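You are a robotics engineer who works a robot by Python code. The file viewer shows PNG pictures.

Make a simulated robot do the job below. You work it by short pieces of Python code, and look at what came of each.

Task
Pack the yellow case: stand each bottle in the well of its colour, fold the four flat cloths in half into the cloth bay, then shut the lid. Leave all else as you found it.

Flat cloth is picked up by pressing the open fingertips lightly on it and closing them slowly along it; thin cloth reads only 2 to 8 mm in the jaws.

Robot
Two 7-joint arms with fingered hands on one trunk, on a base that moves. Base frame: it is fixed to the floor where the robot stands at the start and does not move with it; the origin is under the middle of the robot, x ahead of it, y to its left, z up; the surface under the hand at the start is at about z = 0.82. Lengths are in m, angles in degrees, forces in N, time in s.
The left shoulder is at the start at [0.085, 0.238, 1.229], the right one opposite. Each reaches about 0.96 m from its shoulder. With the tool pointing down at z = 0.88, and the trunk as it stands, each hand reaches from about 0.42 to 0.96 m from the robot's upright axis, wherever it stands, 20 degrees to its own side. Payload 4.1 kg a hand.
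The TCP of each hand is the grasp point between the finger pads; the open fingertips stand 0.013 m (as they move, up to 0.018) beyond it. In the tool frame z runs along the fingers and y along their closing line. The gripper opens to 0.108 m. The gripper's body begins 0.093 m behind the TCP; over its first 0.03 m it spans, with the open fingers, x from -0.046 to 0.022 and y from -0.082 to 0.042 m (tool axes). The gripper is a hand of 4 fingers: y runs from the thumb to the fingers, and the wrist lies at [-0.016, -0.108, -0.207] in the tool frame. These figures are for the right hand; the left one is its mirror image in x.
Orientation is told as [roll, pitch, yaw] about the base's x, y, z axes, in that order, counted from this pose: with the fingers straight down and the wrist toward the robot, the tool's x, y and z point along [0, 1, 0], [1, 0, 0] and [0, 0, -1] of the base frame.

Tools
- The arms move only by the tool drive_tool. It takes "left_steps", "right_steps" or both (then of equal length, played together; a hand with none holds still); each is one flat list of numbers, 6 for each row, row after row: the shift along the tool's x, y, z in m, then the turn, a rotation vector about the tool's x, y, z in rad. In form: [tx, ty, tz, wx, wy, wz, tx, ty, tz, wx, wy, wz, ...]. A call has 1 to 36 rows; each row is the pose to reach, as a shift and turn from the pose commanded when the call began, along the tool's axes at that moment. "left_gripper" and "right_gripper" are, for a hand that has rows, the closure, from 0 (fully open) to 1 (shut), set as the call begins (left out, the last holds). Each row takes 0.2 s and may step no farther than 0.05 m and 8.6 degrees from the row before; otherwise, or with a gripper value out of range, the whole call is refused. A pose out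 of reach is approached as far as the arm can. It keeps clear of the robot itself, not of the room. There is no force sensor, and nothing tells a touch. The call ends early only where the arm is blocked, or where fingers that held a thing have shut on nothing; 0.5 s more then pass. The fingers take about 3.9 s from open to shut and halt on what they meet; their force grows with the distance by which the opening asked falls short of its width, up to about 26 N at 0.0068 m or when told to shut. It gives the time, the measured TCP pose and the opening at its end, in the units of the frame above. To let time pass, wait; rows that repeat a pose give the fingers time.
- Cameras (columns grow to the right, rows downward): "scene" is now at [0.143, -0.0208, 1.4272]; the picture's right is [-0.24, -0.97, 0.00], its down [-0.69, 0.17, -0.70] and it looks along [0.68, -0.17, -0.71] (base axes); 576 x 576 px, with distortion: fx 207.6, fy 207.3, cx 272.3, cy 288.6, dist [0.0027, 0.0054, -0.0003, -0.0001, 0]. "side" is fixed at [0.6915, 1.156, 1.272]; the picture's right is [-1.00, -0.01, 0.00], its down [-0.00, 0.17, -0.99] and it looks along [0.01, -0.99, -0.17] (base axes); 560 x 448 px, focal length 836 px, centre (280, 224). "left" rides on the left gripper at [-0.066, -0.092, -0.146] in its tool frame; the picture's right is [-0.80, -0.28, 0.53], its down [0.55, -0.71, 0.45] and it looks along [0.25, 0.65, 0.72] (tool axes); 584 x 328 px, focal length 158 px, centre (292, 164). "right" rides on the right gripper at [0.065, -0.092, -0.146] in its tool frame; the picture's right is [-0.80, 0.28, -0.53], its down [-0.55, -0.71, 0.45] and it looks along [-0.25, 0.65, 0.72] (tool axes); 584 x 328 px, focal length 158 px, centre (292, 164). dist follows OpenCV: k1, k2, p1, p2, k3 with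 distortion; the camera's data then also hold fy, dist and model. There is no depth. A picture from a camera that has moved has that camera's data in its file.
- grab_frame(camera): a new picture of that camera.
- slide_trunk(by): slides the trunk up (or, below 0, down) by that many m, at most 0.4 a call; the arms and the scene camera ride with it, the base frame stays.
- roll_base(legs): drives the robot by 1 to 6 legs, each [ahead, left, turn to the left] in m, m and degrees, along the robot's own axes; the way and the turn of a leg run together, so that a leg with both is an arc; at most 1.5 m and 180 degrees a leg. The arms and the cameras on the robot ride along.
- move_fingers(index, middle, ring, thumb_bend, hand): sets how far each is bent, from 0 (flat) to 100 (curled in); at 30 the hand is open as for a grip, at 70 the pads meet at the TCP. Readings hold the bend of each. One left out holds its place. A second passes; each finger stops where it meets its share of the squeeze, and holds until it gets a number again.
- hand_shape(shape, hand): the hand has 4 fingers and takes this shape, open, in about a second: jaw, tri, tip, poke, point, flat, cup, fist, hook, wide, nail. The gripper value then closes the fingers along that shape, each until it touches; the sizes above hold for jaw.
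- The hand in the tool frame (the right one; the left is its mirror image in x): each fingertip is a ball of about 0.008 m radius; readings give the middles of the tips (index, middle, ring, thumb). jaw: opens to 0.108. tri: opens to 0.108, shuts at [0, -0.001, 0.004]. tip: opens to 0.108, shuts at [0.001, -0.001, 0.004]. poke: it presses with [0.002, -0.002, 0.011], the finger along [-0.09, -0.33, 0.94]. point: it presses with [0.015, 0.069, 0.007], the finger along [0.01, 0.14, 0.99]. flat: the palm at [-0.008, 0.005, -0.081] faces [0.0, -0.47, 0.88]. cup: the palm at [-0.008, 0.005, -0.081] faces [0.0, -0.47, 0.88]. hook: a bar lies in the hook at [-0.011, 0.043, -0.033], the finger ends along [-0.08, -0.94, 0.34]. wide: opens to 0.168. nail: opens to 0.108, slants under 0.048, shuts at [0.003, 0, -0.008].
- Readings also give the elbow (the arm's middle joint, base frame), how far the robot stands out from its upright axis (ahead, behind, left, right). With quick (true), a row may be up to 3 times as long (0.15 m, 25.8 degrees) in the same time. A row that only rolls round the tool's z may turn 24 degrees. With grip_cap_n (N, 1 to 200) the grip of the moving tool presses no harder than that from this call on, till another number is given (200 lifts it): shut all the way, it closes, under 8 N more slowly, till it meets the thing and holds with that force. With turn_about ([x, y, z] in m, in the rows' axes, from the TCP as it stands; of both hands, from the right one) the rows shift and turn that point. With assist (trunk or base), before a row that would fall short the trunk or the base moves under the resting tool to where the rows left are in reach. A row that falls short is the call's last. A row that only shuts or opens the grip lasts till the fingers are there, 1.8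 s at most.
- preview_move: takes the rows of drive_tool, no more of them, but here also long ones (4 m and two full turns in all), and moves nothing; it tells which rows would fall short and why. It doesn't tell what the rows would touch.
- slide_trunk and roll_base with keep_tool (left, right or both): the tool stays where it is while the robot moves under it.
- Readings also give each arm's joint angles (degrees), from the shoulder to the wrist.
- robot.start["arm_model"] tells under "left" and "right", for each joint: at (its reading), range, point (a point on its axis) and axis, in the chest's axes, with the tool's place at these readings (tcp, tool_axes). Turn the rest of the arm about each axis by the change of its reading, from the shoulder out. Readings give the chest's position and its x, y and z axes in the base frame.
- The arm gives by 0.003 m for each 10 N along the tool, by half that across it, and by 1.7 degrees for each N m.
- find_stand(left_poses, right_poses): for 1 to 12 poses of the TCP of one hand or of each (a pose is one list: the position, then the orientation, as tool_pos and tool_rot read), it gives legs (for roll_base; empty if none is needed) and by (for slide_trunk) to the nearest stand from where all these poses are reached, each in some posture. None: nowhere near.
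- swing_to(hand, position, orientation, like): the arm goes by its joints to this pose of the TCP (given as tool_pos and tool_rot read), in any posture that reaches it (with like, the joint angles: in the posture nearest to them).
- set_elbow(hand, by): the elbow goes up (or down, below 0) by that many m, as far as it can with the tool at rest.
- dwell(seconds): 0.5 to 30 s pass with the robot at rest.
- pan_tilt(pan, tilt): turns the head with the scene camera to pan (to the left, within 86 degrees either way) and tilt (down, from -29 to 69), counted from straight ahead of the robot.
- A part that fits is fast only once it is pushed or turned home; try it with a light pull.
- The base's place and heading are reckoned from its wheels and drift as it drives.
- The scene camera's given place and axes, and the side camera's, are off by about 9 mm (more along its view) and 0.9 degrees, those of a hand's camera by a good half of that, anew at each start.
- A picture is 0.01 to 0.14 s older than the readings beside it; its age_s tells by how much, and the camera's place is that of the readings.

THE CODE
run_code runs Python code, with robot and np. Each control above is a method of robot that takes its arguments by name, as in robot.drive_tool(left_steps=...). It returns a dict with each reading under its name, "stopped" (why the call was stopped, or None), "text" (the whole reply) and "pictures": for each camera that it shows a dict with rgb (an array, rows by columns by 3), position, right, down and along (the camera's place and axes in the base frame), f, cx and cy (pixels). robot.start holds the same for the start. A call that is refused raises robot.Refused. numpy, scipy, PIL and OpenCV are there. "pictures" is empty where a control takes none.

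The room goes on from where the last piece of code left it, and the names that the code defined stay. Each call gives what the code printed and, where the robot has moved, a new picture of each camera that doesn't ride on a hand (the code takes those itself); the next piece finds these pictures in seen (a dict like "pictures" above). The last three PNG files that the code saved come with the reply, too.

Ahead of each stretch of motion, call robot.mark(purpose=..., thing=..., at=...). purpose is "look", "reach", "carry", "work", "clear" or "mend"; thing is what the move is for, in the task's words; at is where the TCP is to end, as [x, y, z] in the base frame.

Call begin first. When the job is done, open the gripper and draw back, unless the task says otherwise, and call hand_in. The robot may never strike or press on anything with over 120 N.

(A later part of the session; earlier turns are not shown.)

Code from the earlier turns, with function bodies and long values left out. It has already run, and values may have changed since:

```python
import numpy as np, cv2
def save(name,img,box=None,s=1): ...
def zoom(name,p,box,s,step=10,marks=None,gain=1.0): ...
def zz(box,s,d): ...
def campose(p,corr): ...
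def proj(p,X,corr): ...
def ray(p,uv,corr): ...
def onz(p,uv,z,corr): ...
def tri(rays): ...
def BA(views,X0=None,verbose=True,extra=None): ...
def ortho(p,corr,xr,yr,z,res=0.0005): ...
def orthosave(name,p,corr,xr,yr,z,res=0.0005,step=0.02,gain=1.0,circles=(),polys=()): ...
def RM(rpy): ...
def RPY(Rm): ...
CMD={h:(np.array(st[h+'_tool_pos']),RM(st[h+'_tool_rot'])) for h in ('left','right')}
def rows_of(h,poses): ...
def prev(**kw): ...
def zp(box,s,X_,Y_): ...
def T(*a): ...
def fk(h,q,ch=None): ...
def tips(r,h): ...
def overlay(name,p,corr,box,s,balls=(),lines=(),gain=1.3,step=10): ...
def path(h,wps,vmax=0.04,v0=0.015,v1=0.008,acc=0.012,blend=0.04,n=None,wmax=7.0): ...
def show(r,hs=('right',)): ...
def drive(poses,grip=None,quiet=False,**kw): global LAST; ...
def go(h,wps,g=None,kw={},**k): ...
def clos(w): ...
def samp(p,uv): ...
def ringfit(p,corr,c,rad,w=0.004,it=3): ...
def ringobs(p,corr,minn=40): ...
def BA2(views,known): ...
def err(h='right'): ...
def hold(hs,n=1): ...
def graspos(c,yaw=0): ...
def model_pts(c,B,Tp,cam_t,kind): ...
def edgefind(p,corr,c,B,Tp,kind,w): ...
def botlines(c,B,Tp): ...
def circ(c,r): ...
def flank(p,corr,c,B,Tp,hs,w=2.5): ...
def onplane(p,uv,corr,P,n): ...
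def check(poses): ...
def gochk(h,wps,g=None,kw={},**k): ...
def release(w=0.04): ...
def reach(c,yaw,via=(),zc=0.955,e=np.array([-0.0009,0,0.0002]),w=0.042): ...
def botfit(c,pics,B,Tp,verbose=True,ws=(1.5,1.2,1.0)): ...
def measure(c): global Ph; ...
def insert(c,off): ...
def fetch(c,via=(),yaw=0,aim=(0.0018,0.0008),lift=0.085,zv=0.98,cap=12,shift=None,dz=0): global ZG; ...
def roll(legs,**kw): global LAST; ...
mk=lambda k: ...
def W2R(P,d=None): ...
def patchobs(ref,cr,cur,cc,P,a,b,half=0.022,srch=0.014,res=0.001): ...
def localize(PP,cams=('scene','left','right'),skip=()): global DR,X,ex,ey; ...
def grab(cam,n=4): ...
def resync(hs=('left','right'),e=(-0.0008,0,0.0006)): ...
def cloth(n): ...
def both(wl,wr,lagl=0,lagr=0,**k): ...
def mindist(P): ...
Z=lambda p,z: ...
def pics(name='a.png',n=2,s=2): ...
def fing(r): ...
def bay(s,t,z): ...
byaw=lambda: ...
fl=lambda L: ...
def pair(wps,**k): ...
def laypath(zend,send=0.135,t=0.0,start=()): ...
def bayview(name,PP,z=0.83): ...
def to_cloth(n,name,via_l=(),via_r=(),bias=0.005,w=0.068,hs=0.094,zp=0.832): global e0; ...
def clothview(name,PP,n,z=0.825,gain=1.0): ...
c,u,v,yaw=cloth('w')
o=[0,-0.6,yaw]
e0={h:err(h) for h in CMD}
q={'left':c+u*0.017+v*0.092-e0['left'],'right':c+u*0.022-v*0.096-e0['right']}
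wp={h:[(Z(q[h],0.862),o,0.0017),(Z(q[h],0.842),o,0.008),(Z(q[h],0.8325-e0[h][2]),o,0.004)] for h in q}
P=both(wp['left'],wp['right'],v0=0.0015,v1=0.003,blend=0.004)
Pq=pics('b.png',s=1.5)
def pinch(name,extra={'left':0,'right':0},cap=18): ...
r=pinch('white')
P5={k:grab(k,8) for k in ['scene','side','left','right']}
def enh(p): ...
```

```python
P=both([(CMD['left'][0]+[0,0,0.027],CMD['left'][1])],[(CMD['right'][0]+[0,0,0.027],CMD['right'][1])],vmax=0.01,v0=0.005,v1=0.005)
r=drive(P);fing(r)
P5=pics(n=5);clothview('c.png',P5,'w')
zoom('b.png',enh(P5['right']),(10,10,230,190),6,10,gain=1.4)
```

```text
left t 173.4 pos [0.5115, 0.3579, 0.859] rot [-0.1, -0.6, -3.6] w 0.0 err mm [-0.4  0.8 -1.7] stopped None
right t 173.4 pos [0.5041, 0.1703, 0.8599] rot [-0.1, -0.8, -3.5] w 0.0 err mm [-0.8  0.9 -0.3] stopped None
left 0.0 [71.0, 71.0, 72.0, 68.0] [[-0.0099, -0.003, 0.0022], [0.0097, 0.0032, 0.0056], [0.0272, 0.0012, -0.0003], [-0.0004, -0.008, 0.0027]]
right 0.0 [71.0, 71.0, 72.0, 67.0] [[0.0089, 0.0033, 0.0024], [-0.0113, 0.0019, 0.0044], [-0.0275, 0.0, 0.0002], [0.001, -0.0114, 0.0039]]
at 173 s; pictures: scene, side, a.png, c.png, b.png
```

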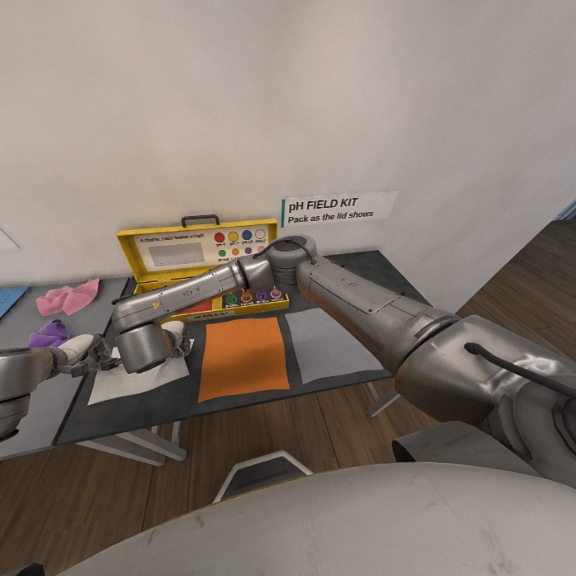

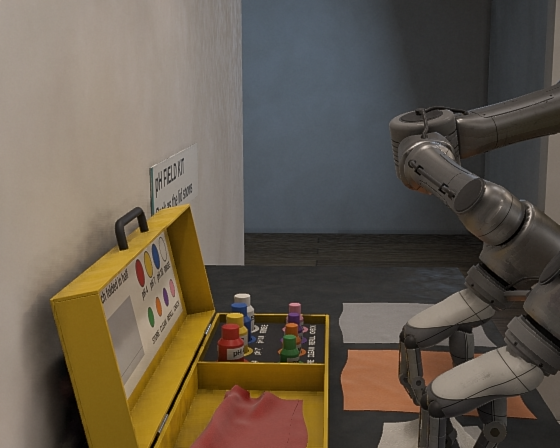

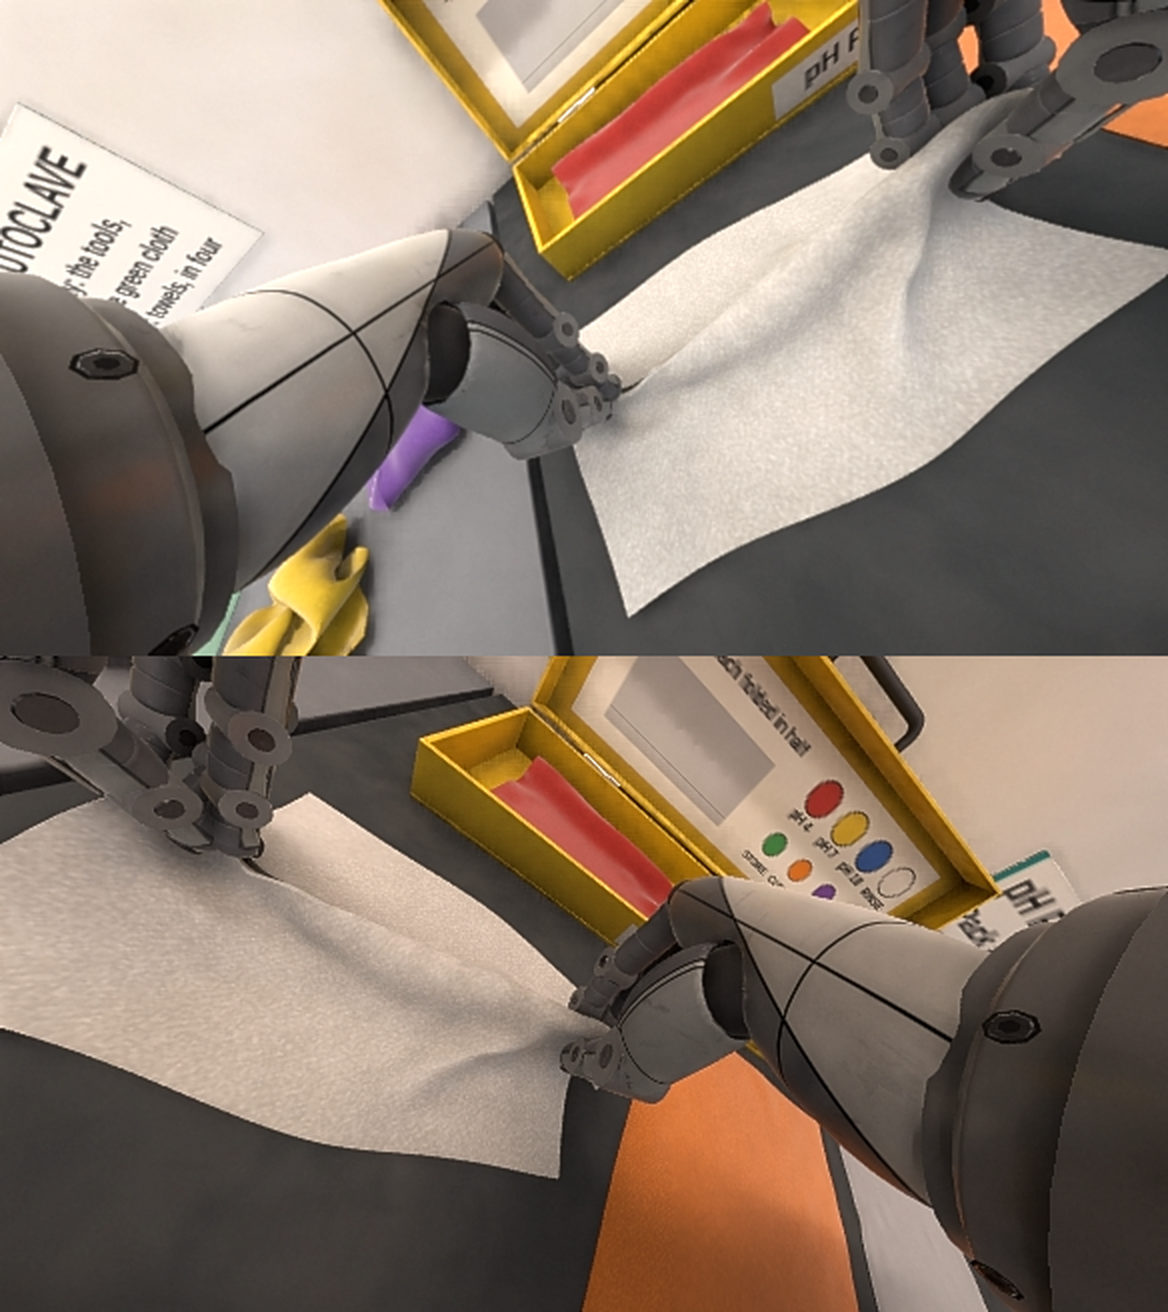

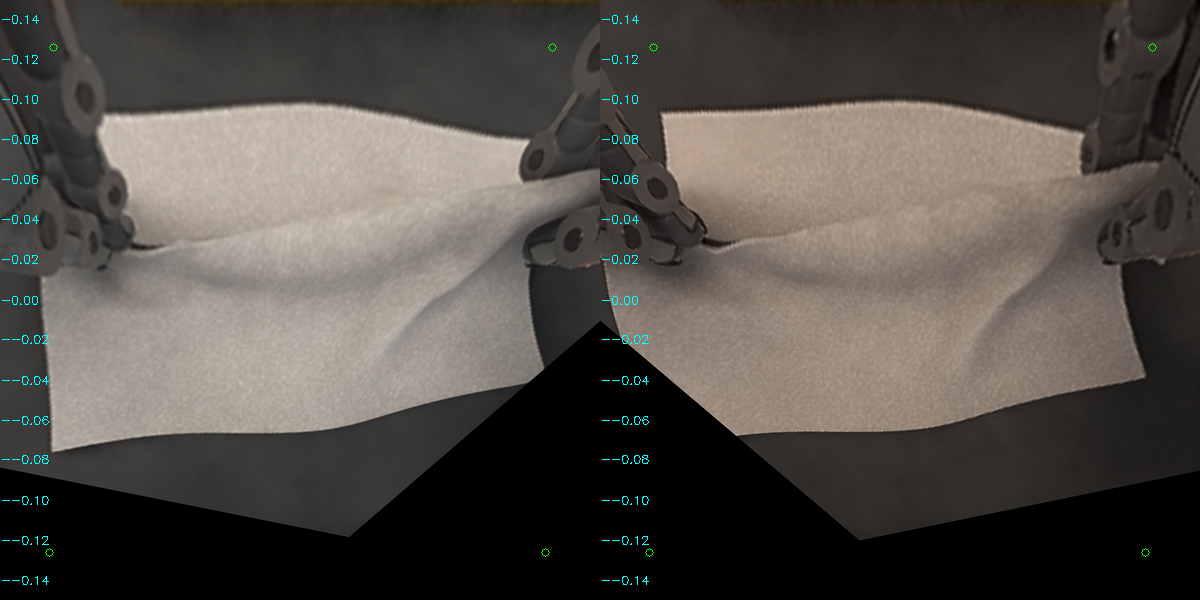

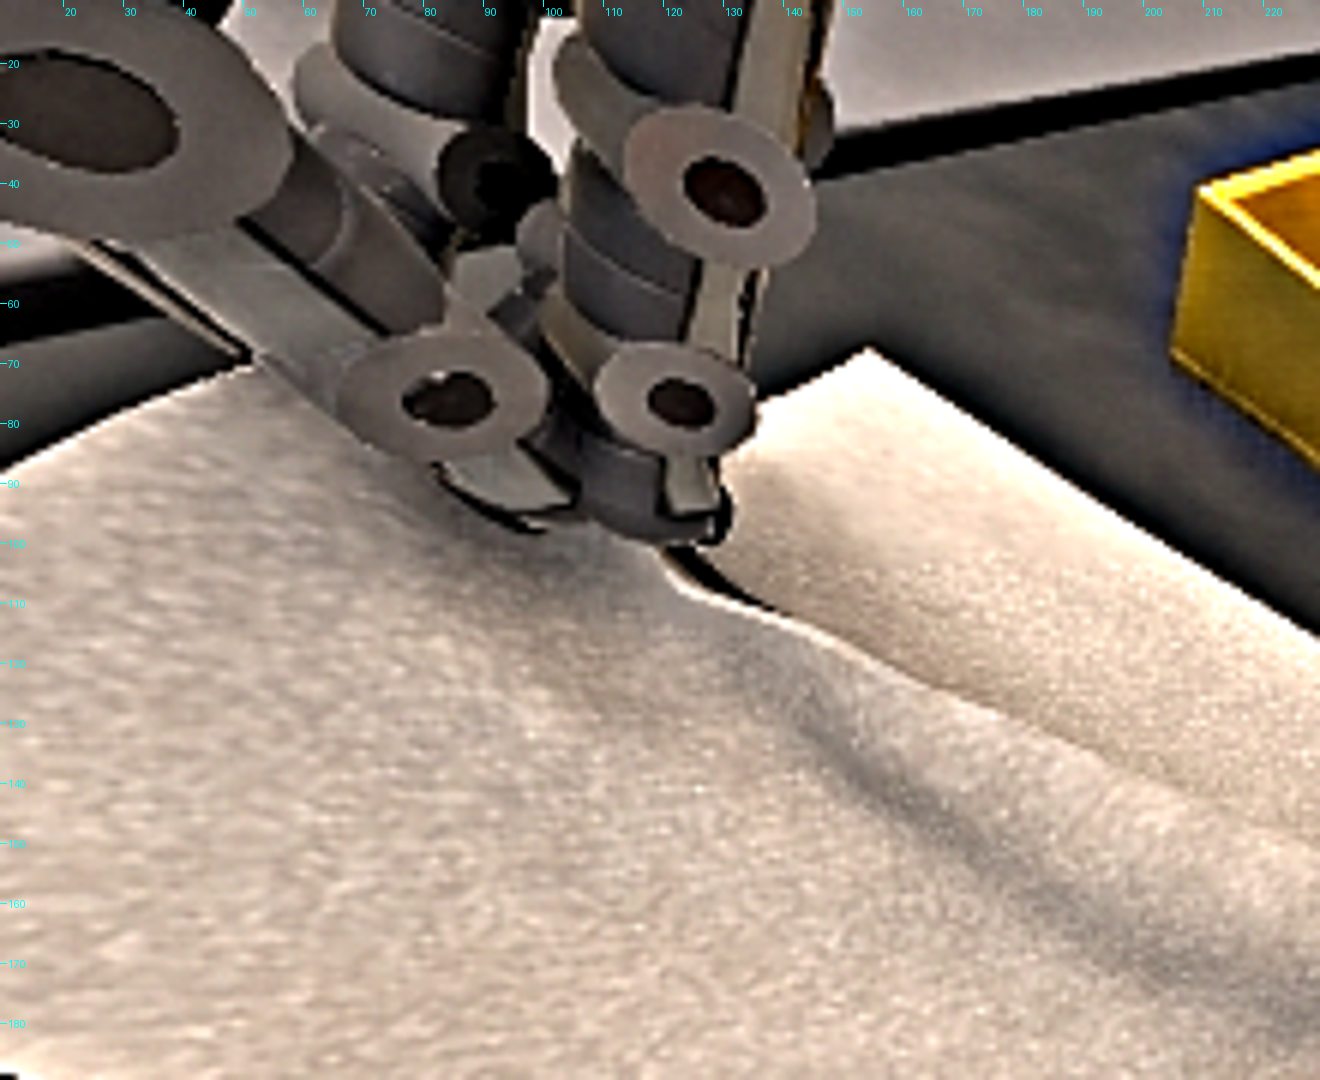

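```python
e0['left']=err('left');q=c+u*0.012+v*0.09-e0['left']
robot.mark(purpose='mend',thing='white cloth',at=list(map(float,Z(q,0.834))))
r=go('left',[(Z(q,0.865),o)],g=clos(0.052),n=6,vmax=0.002,v0=0.002,v1=0.002)
Pq=pics('b.png',n=5,s=2);clothview('c.png',Pq,'w')
```

```text
left t 175.1 pos [0.5056, 0.3555, 0.8636] rot [-0.2, -0.6, -3.6] w 0.0511 err mm [-0.5  0.1 -1.4] stopped None
at 175 s; pictures: scene, side, b.png, c.png
```

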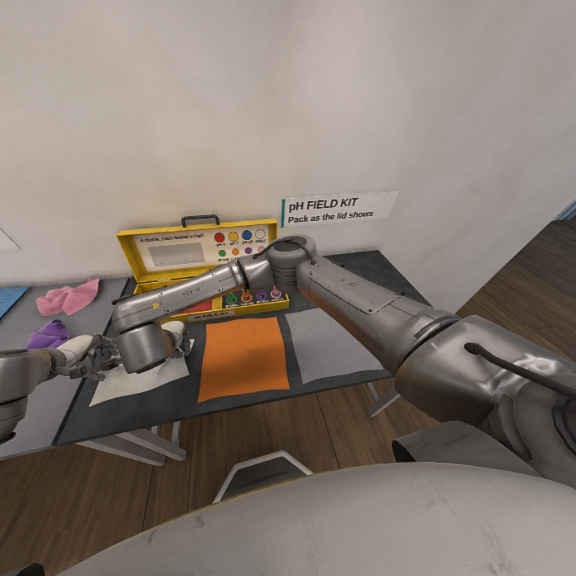

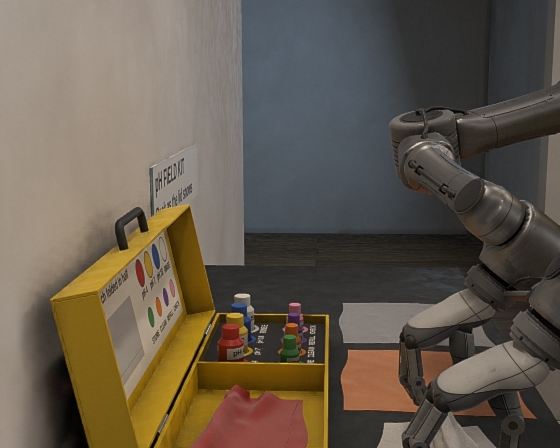

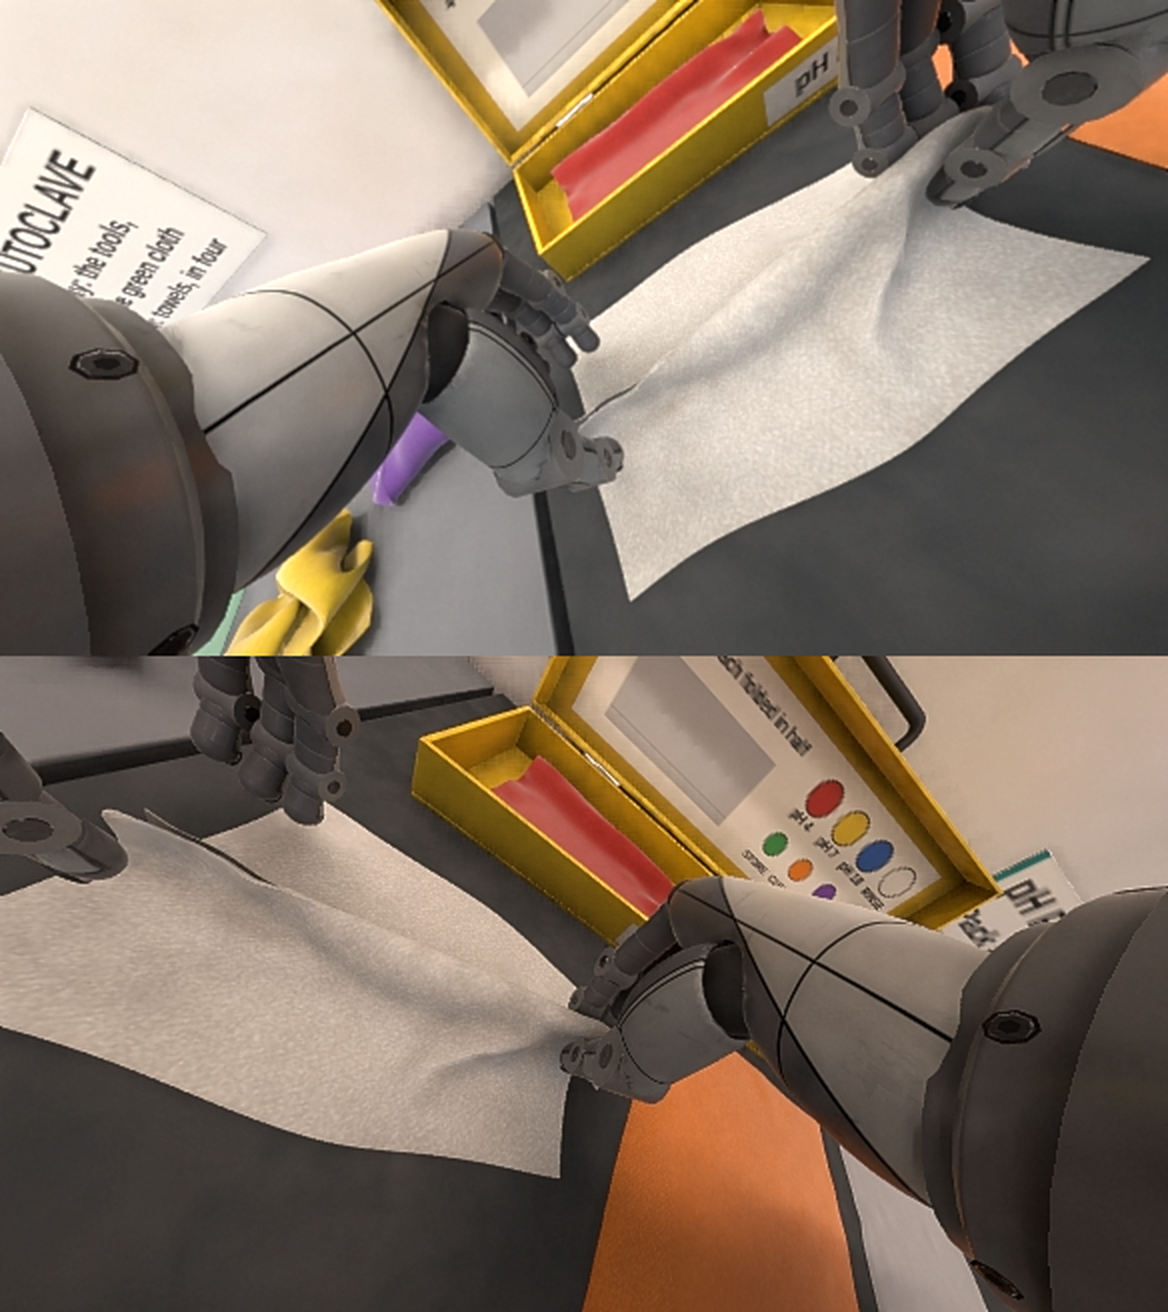

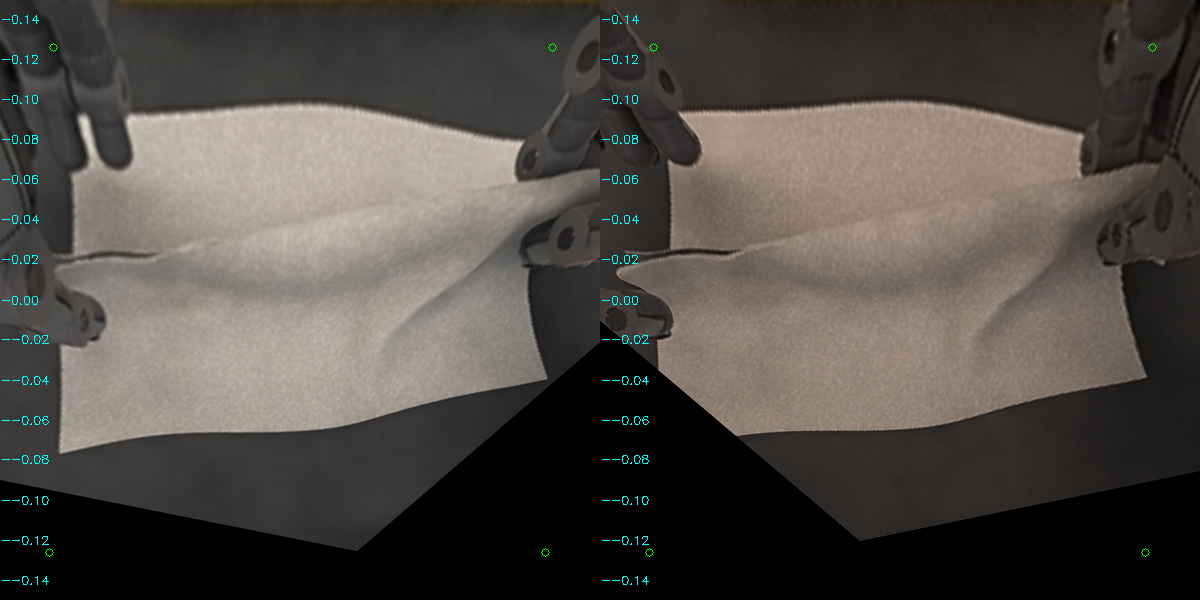

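```python
e0['left']=err('left');q=c+u*0.010+v*0.09-e0['left']
r=go('left',[(Z(q,0.8328-e0['left'][2]),o)],g=clos(0.046),vmax=0.008,v0=0.006,v1=0.003)
r=drive(hold(['left'],2),{'left':1},grip_cap_n=18);fing(r)
P5=pics(n=4);clothview('c.png',P5,'w')
```

```text
left t 176.4 pos [0.5037, 0.3564, 0.8328] rot [-0.2, -0.6, -3.6] w 0.0469 err mm [-0.5  0.3 -1.4] stopped None
left t 179.7 pos [0.5035, 0.3568, 0.8341] rot [-0.1, -0.6, -3.6] w 0.0 err mm [-0.7  0.7 -0.1] stopped None
left 0.0 [69.0, 70.0, 71.0, 70.0] [[-0.0063, 0.0039, 0.0059], [0.0075, 0.0048, 0.0069], [0.0279, 0.0013, 0.0009], [0.0002, -0.012, 0.0043]]
right 0.0 [71.0, 71.0, 72.0, 67.0] [[0.0089, 0.0033, 0.0024], [-0.0113, 0.0019, 0.0044], [-0.0275, 0.0, 0.0002], [0.001, -0.0114, 0.0039]]
at 180 s; pictures: scene, side, a.png, c.png
```

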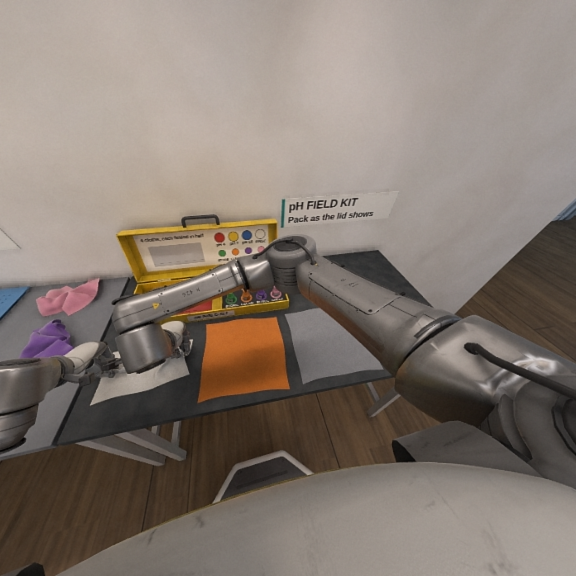

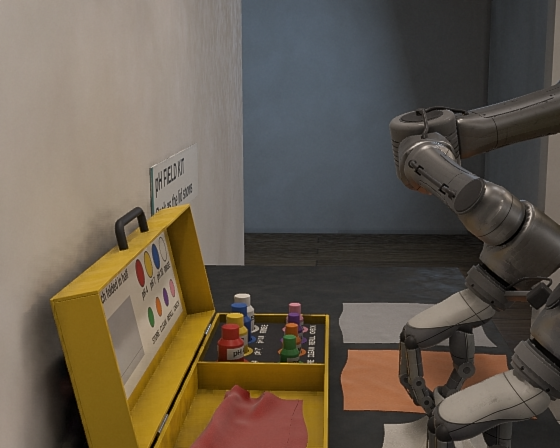

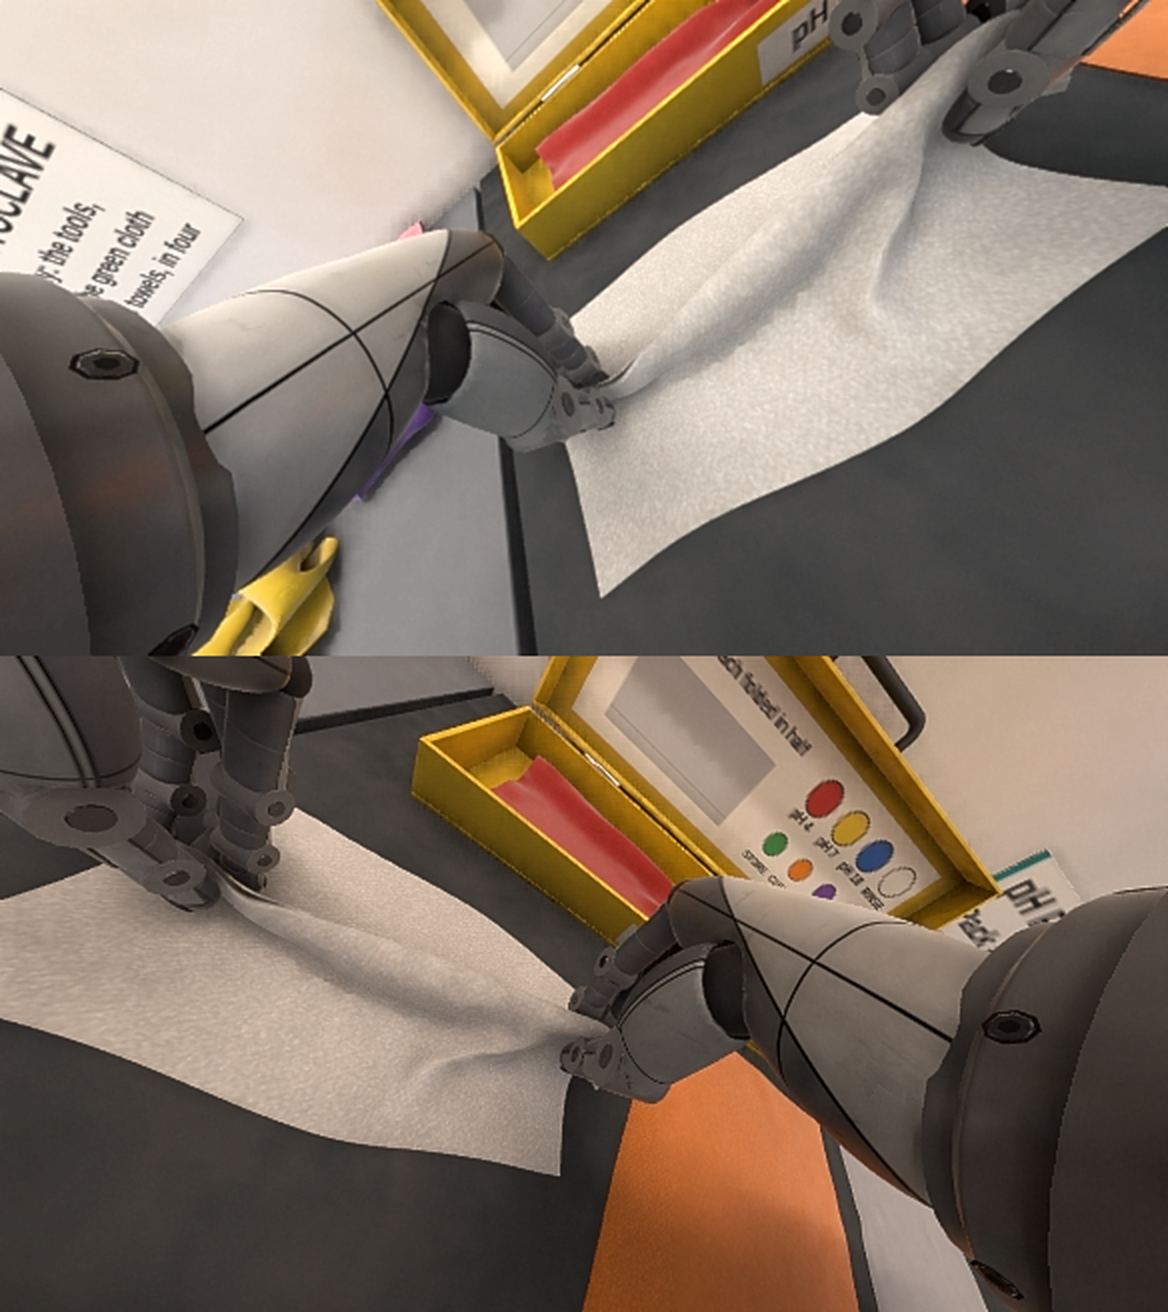

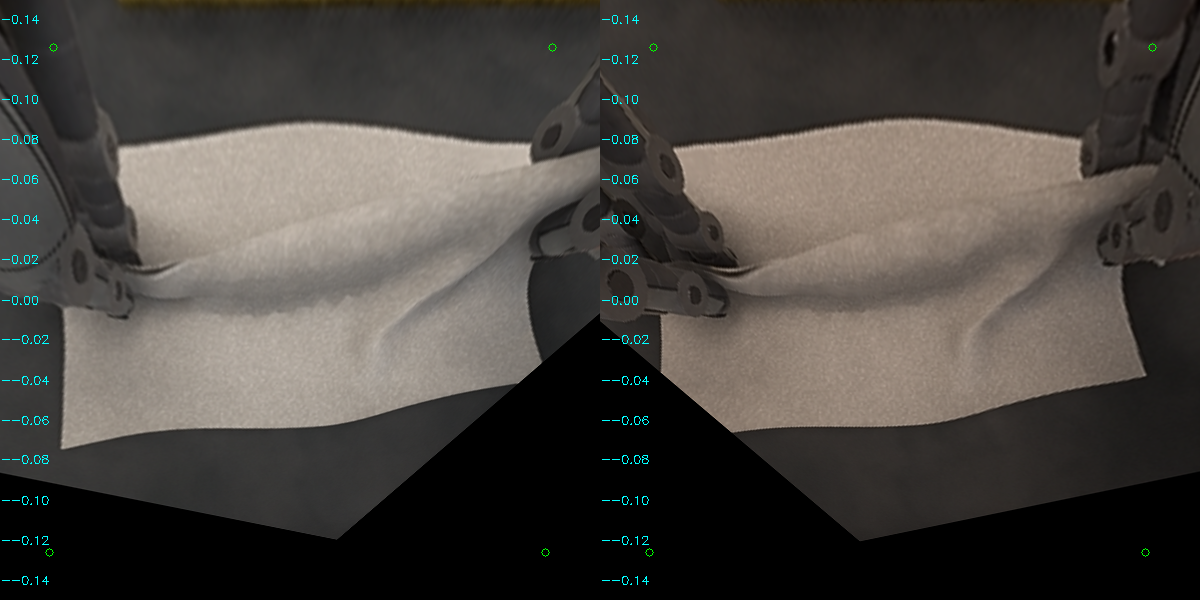

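```python
robot.mark(purpose='carry',thing='white cloth',at=list(map(float,bay(0.11,-0.095,0.85))))
ob=[0,-0.6,byaw()]
P=both([(Z(CMD['left'][0],0.925),o,0.02),(bay(-0.05,0.094,0.94),ob)],[(Z(CMD['right'][0],0.925),o,0.02),(bay(-0.05,-0.094,0.94),ob)],vmax=0.025,v0=0.006,v1=0.008,acc=0.005,blend=0.03,lagr=1)
print([round(np.linalg.norm(a[0]-b[0]),3) for a,b in zip(P['left'],P['right'])])
assert check(P)
r=drive(P);fing(r)
P5=pics(n=3)
zoom('c.png',P5['side'],(300,290,460,448),6,10,gain=1.4)
zoom('b.png',P5['scene'],(90,270,230,370),8,10,gain=1.1)
```

```text
[np.float64(0.188), np.float64(0.187), np.float64(0.187), np.float64(0.187), np.float64(0.187), np.float64(0.187), np.float64(0.188), np.float64(0.188), np.float64(0.188), np.float64(0.188), np.float64(0.188)]
left t 182.6 pos [0.5911, 0.2867, 0.9389] rot [-0.1, -0.5, -3.6] w 0.0 err mm [-0.9  0.1 -1.1] stopped None
right t 182.6 pos [0.5792, 0.0993, 0.9398] rot [-0.1, -0.7, -3.5] w 0.0 err mm [-0.8  0.3 -0.2] stopped None
left 0.0 [69.0, 70.0, 71.0, 70.0] [[-0.0063, 0.0039, 0.0059], [0.0075, 0.0048, 0.0069], [0.0279, 0.0013, 0.0009], [0.0002, -0.012, 0.0043]]
right 0.0 [71.0, 71.0, 72.0, 67.0] [[0.0089, 0.0033, 0.0024], [-0.0113, 0.0019, 0.0044], [-0.0275, 0.0, 0.0002], [0.001, -0.0114, 0.0039]]
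at 183 s; pictures: scene, side, a.png, c.png, b.png
```

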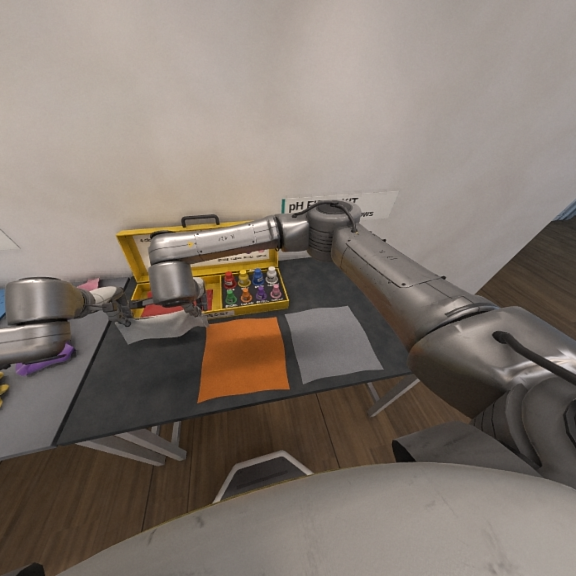

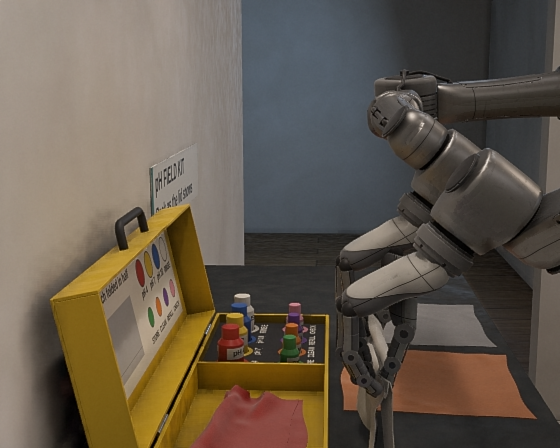

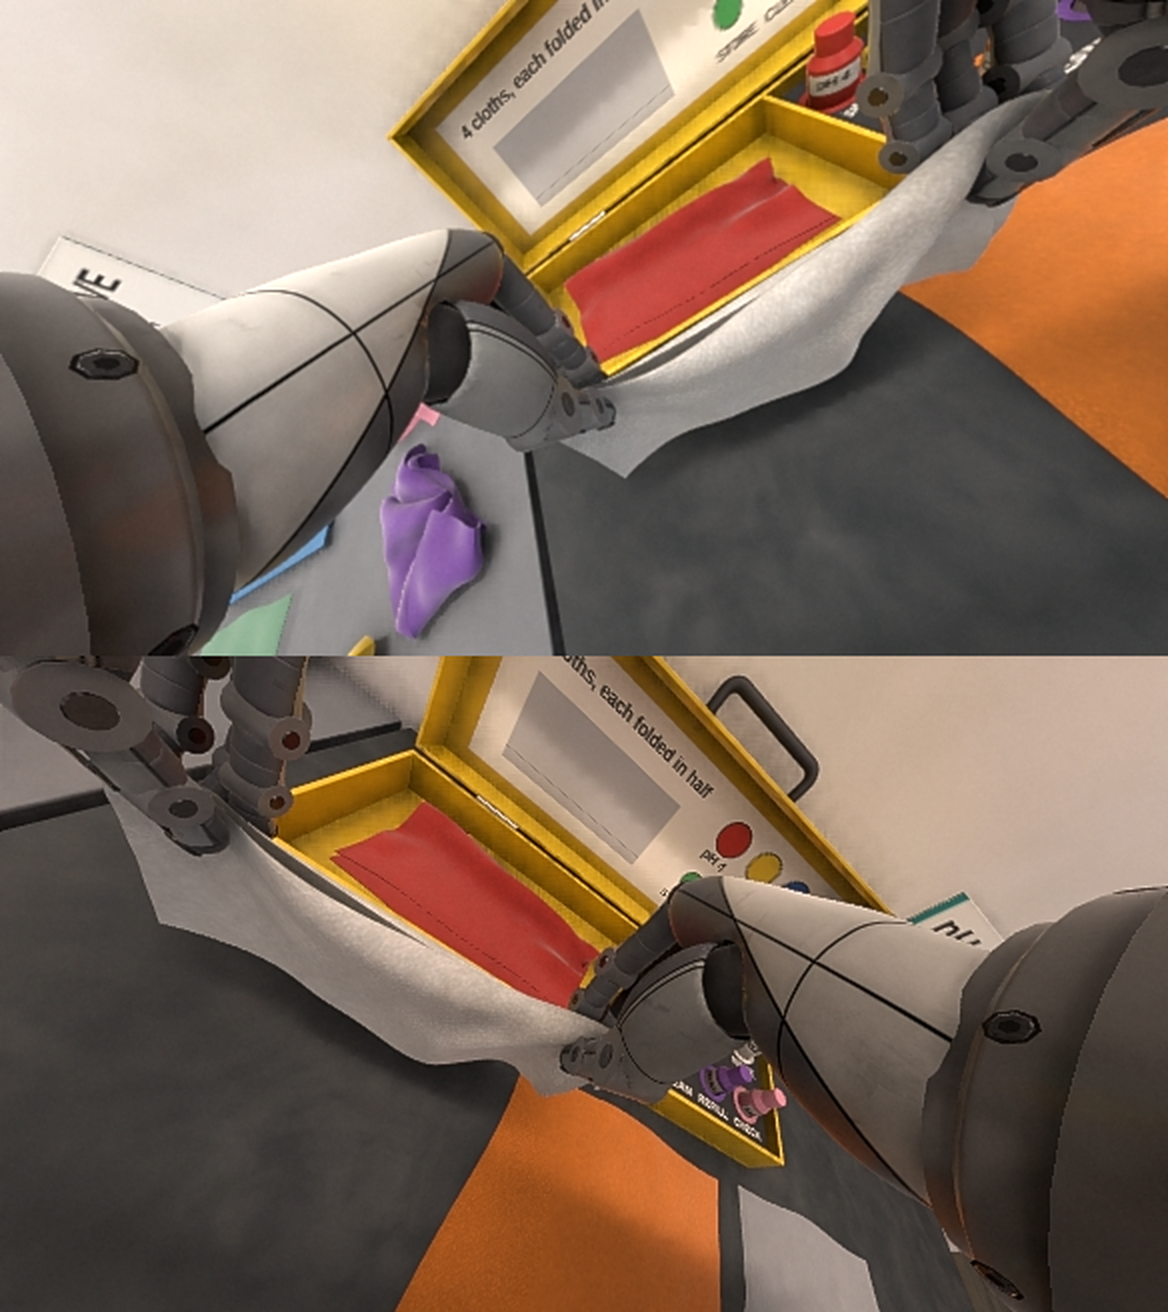

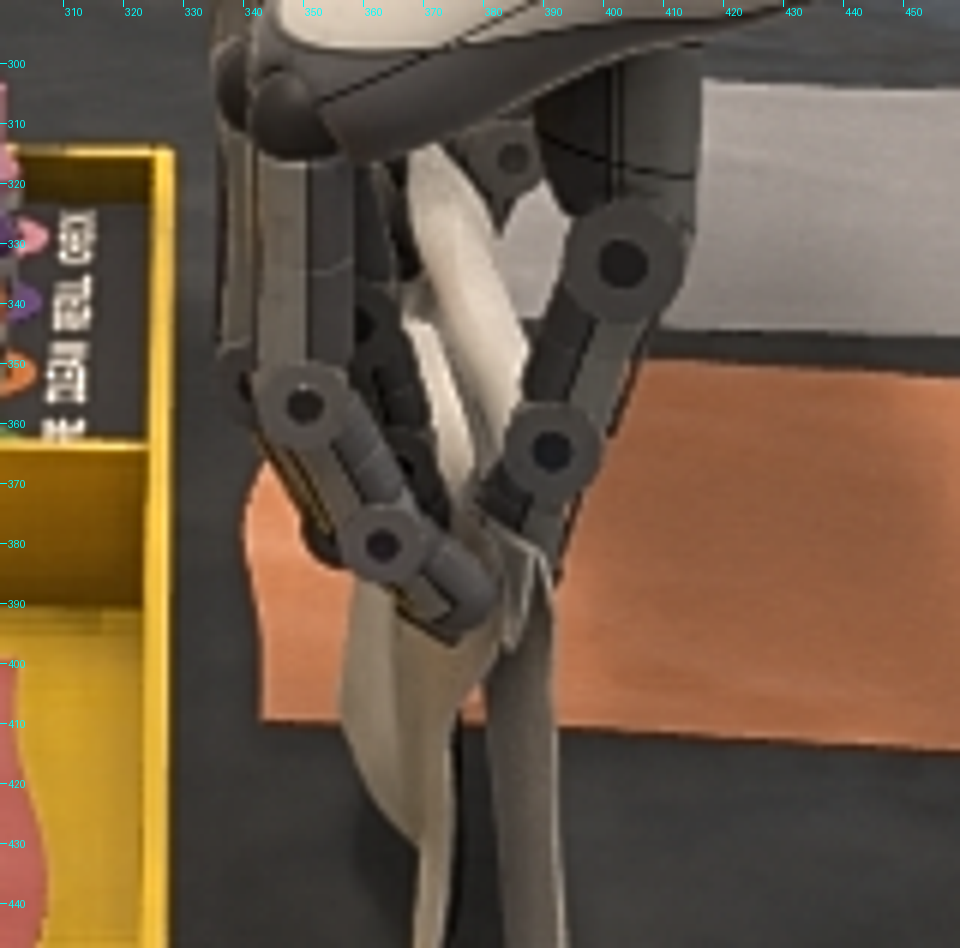

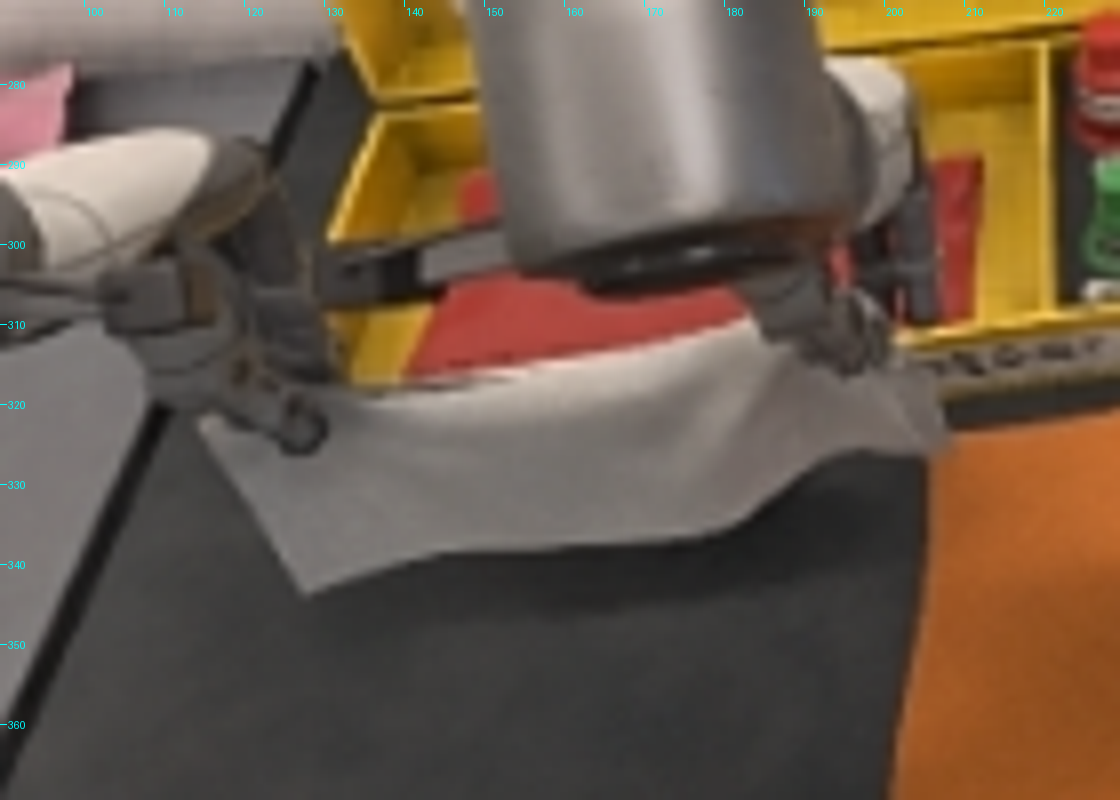

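```python
def lay2(sl,sr,zend,tl,tr,z0=0.922,start=None):
    ob=[0,-0.6,byaw()];wp={}
    for h,se,t in (('left',sl,tl),('right',sr,tr)):
        d=se-(sl+sr)/2
        wp[h]=list(start[h] if start else [])+[(bay(-0.02+d*0.3,t,z0),ob,0.018),(bay(0.022+d*0.6,t,z0-0.01),ob,0.015),(bay(se-0.05,t,zend+0.038),ob,0.012),(bay(se-0.02,t,zend+0.010),ob,0.008),(bay(se,t,zend),ob,0.006)]
    return both(wp['left'],wp['right'],v0=0.008,v1=0.004,acc=0.005,blend=0.03)
P=lay2(0.114,0.102,0.851,0.097,-0.098);print(len(P['left']));assert check(P)
r=drive(P);fing(r)
P5=pics(n=3);bayview('b.png',P5,0.835)
zoom('c.png',P5['side'],(140,340,360,448),5,10,gain=1.4)
```

```text
19
left t 190.0 pos [0.7557, 0.2778, 0.8499] rot [-0.2, -0.6, -3.6] w 0.0 err mm [-0.2 -1.3 -1.1] stopped None
right t 190.0 pos [0.7307, 0.0872, 0.8508] rot [-0.1, -0.6, -3.5] w 0.0 err mm [-0.8  1.9 -0.2] stopped None
left 0.0 [69.0, 70.0, 71.0, 70.0] [[-0.0063, 0.0039, 0.0059], [0.0075, 0.0048, 0.0069], [0.0279, 0.0013, 0.0009], [0.0002, -0.012, 0.0043]]
right 0.0 [71.0, 71.0, 72.0, 67.0] [[0.009, 0.0041, 0.0032], [-0.0113, 0.0019, 0.0044], [-0.0275, 0.0, 0.0002], [0.0009, -0.0109, 0.0019]]
at 190 s; pictures: scene, side, a.png, b.png, c.png
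```

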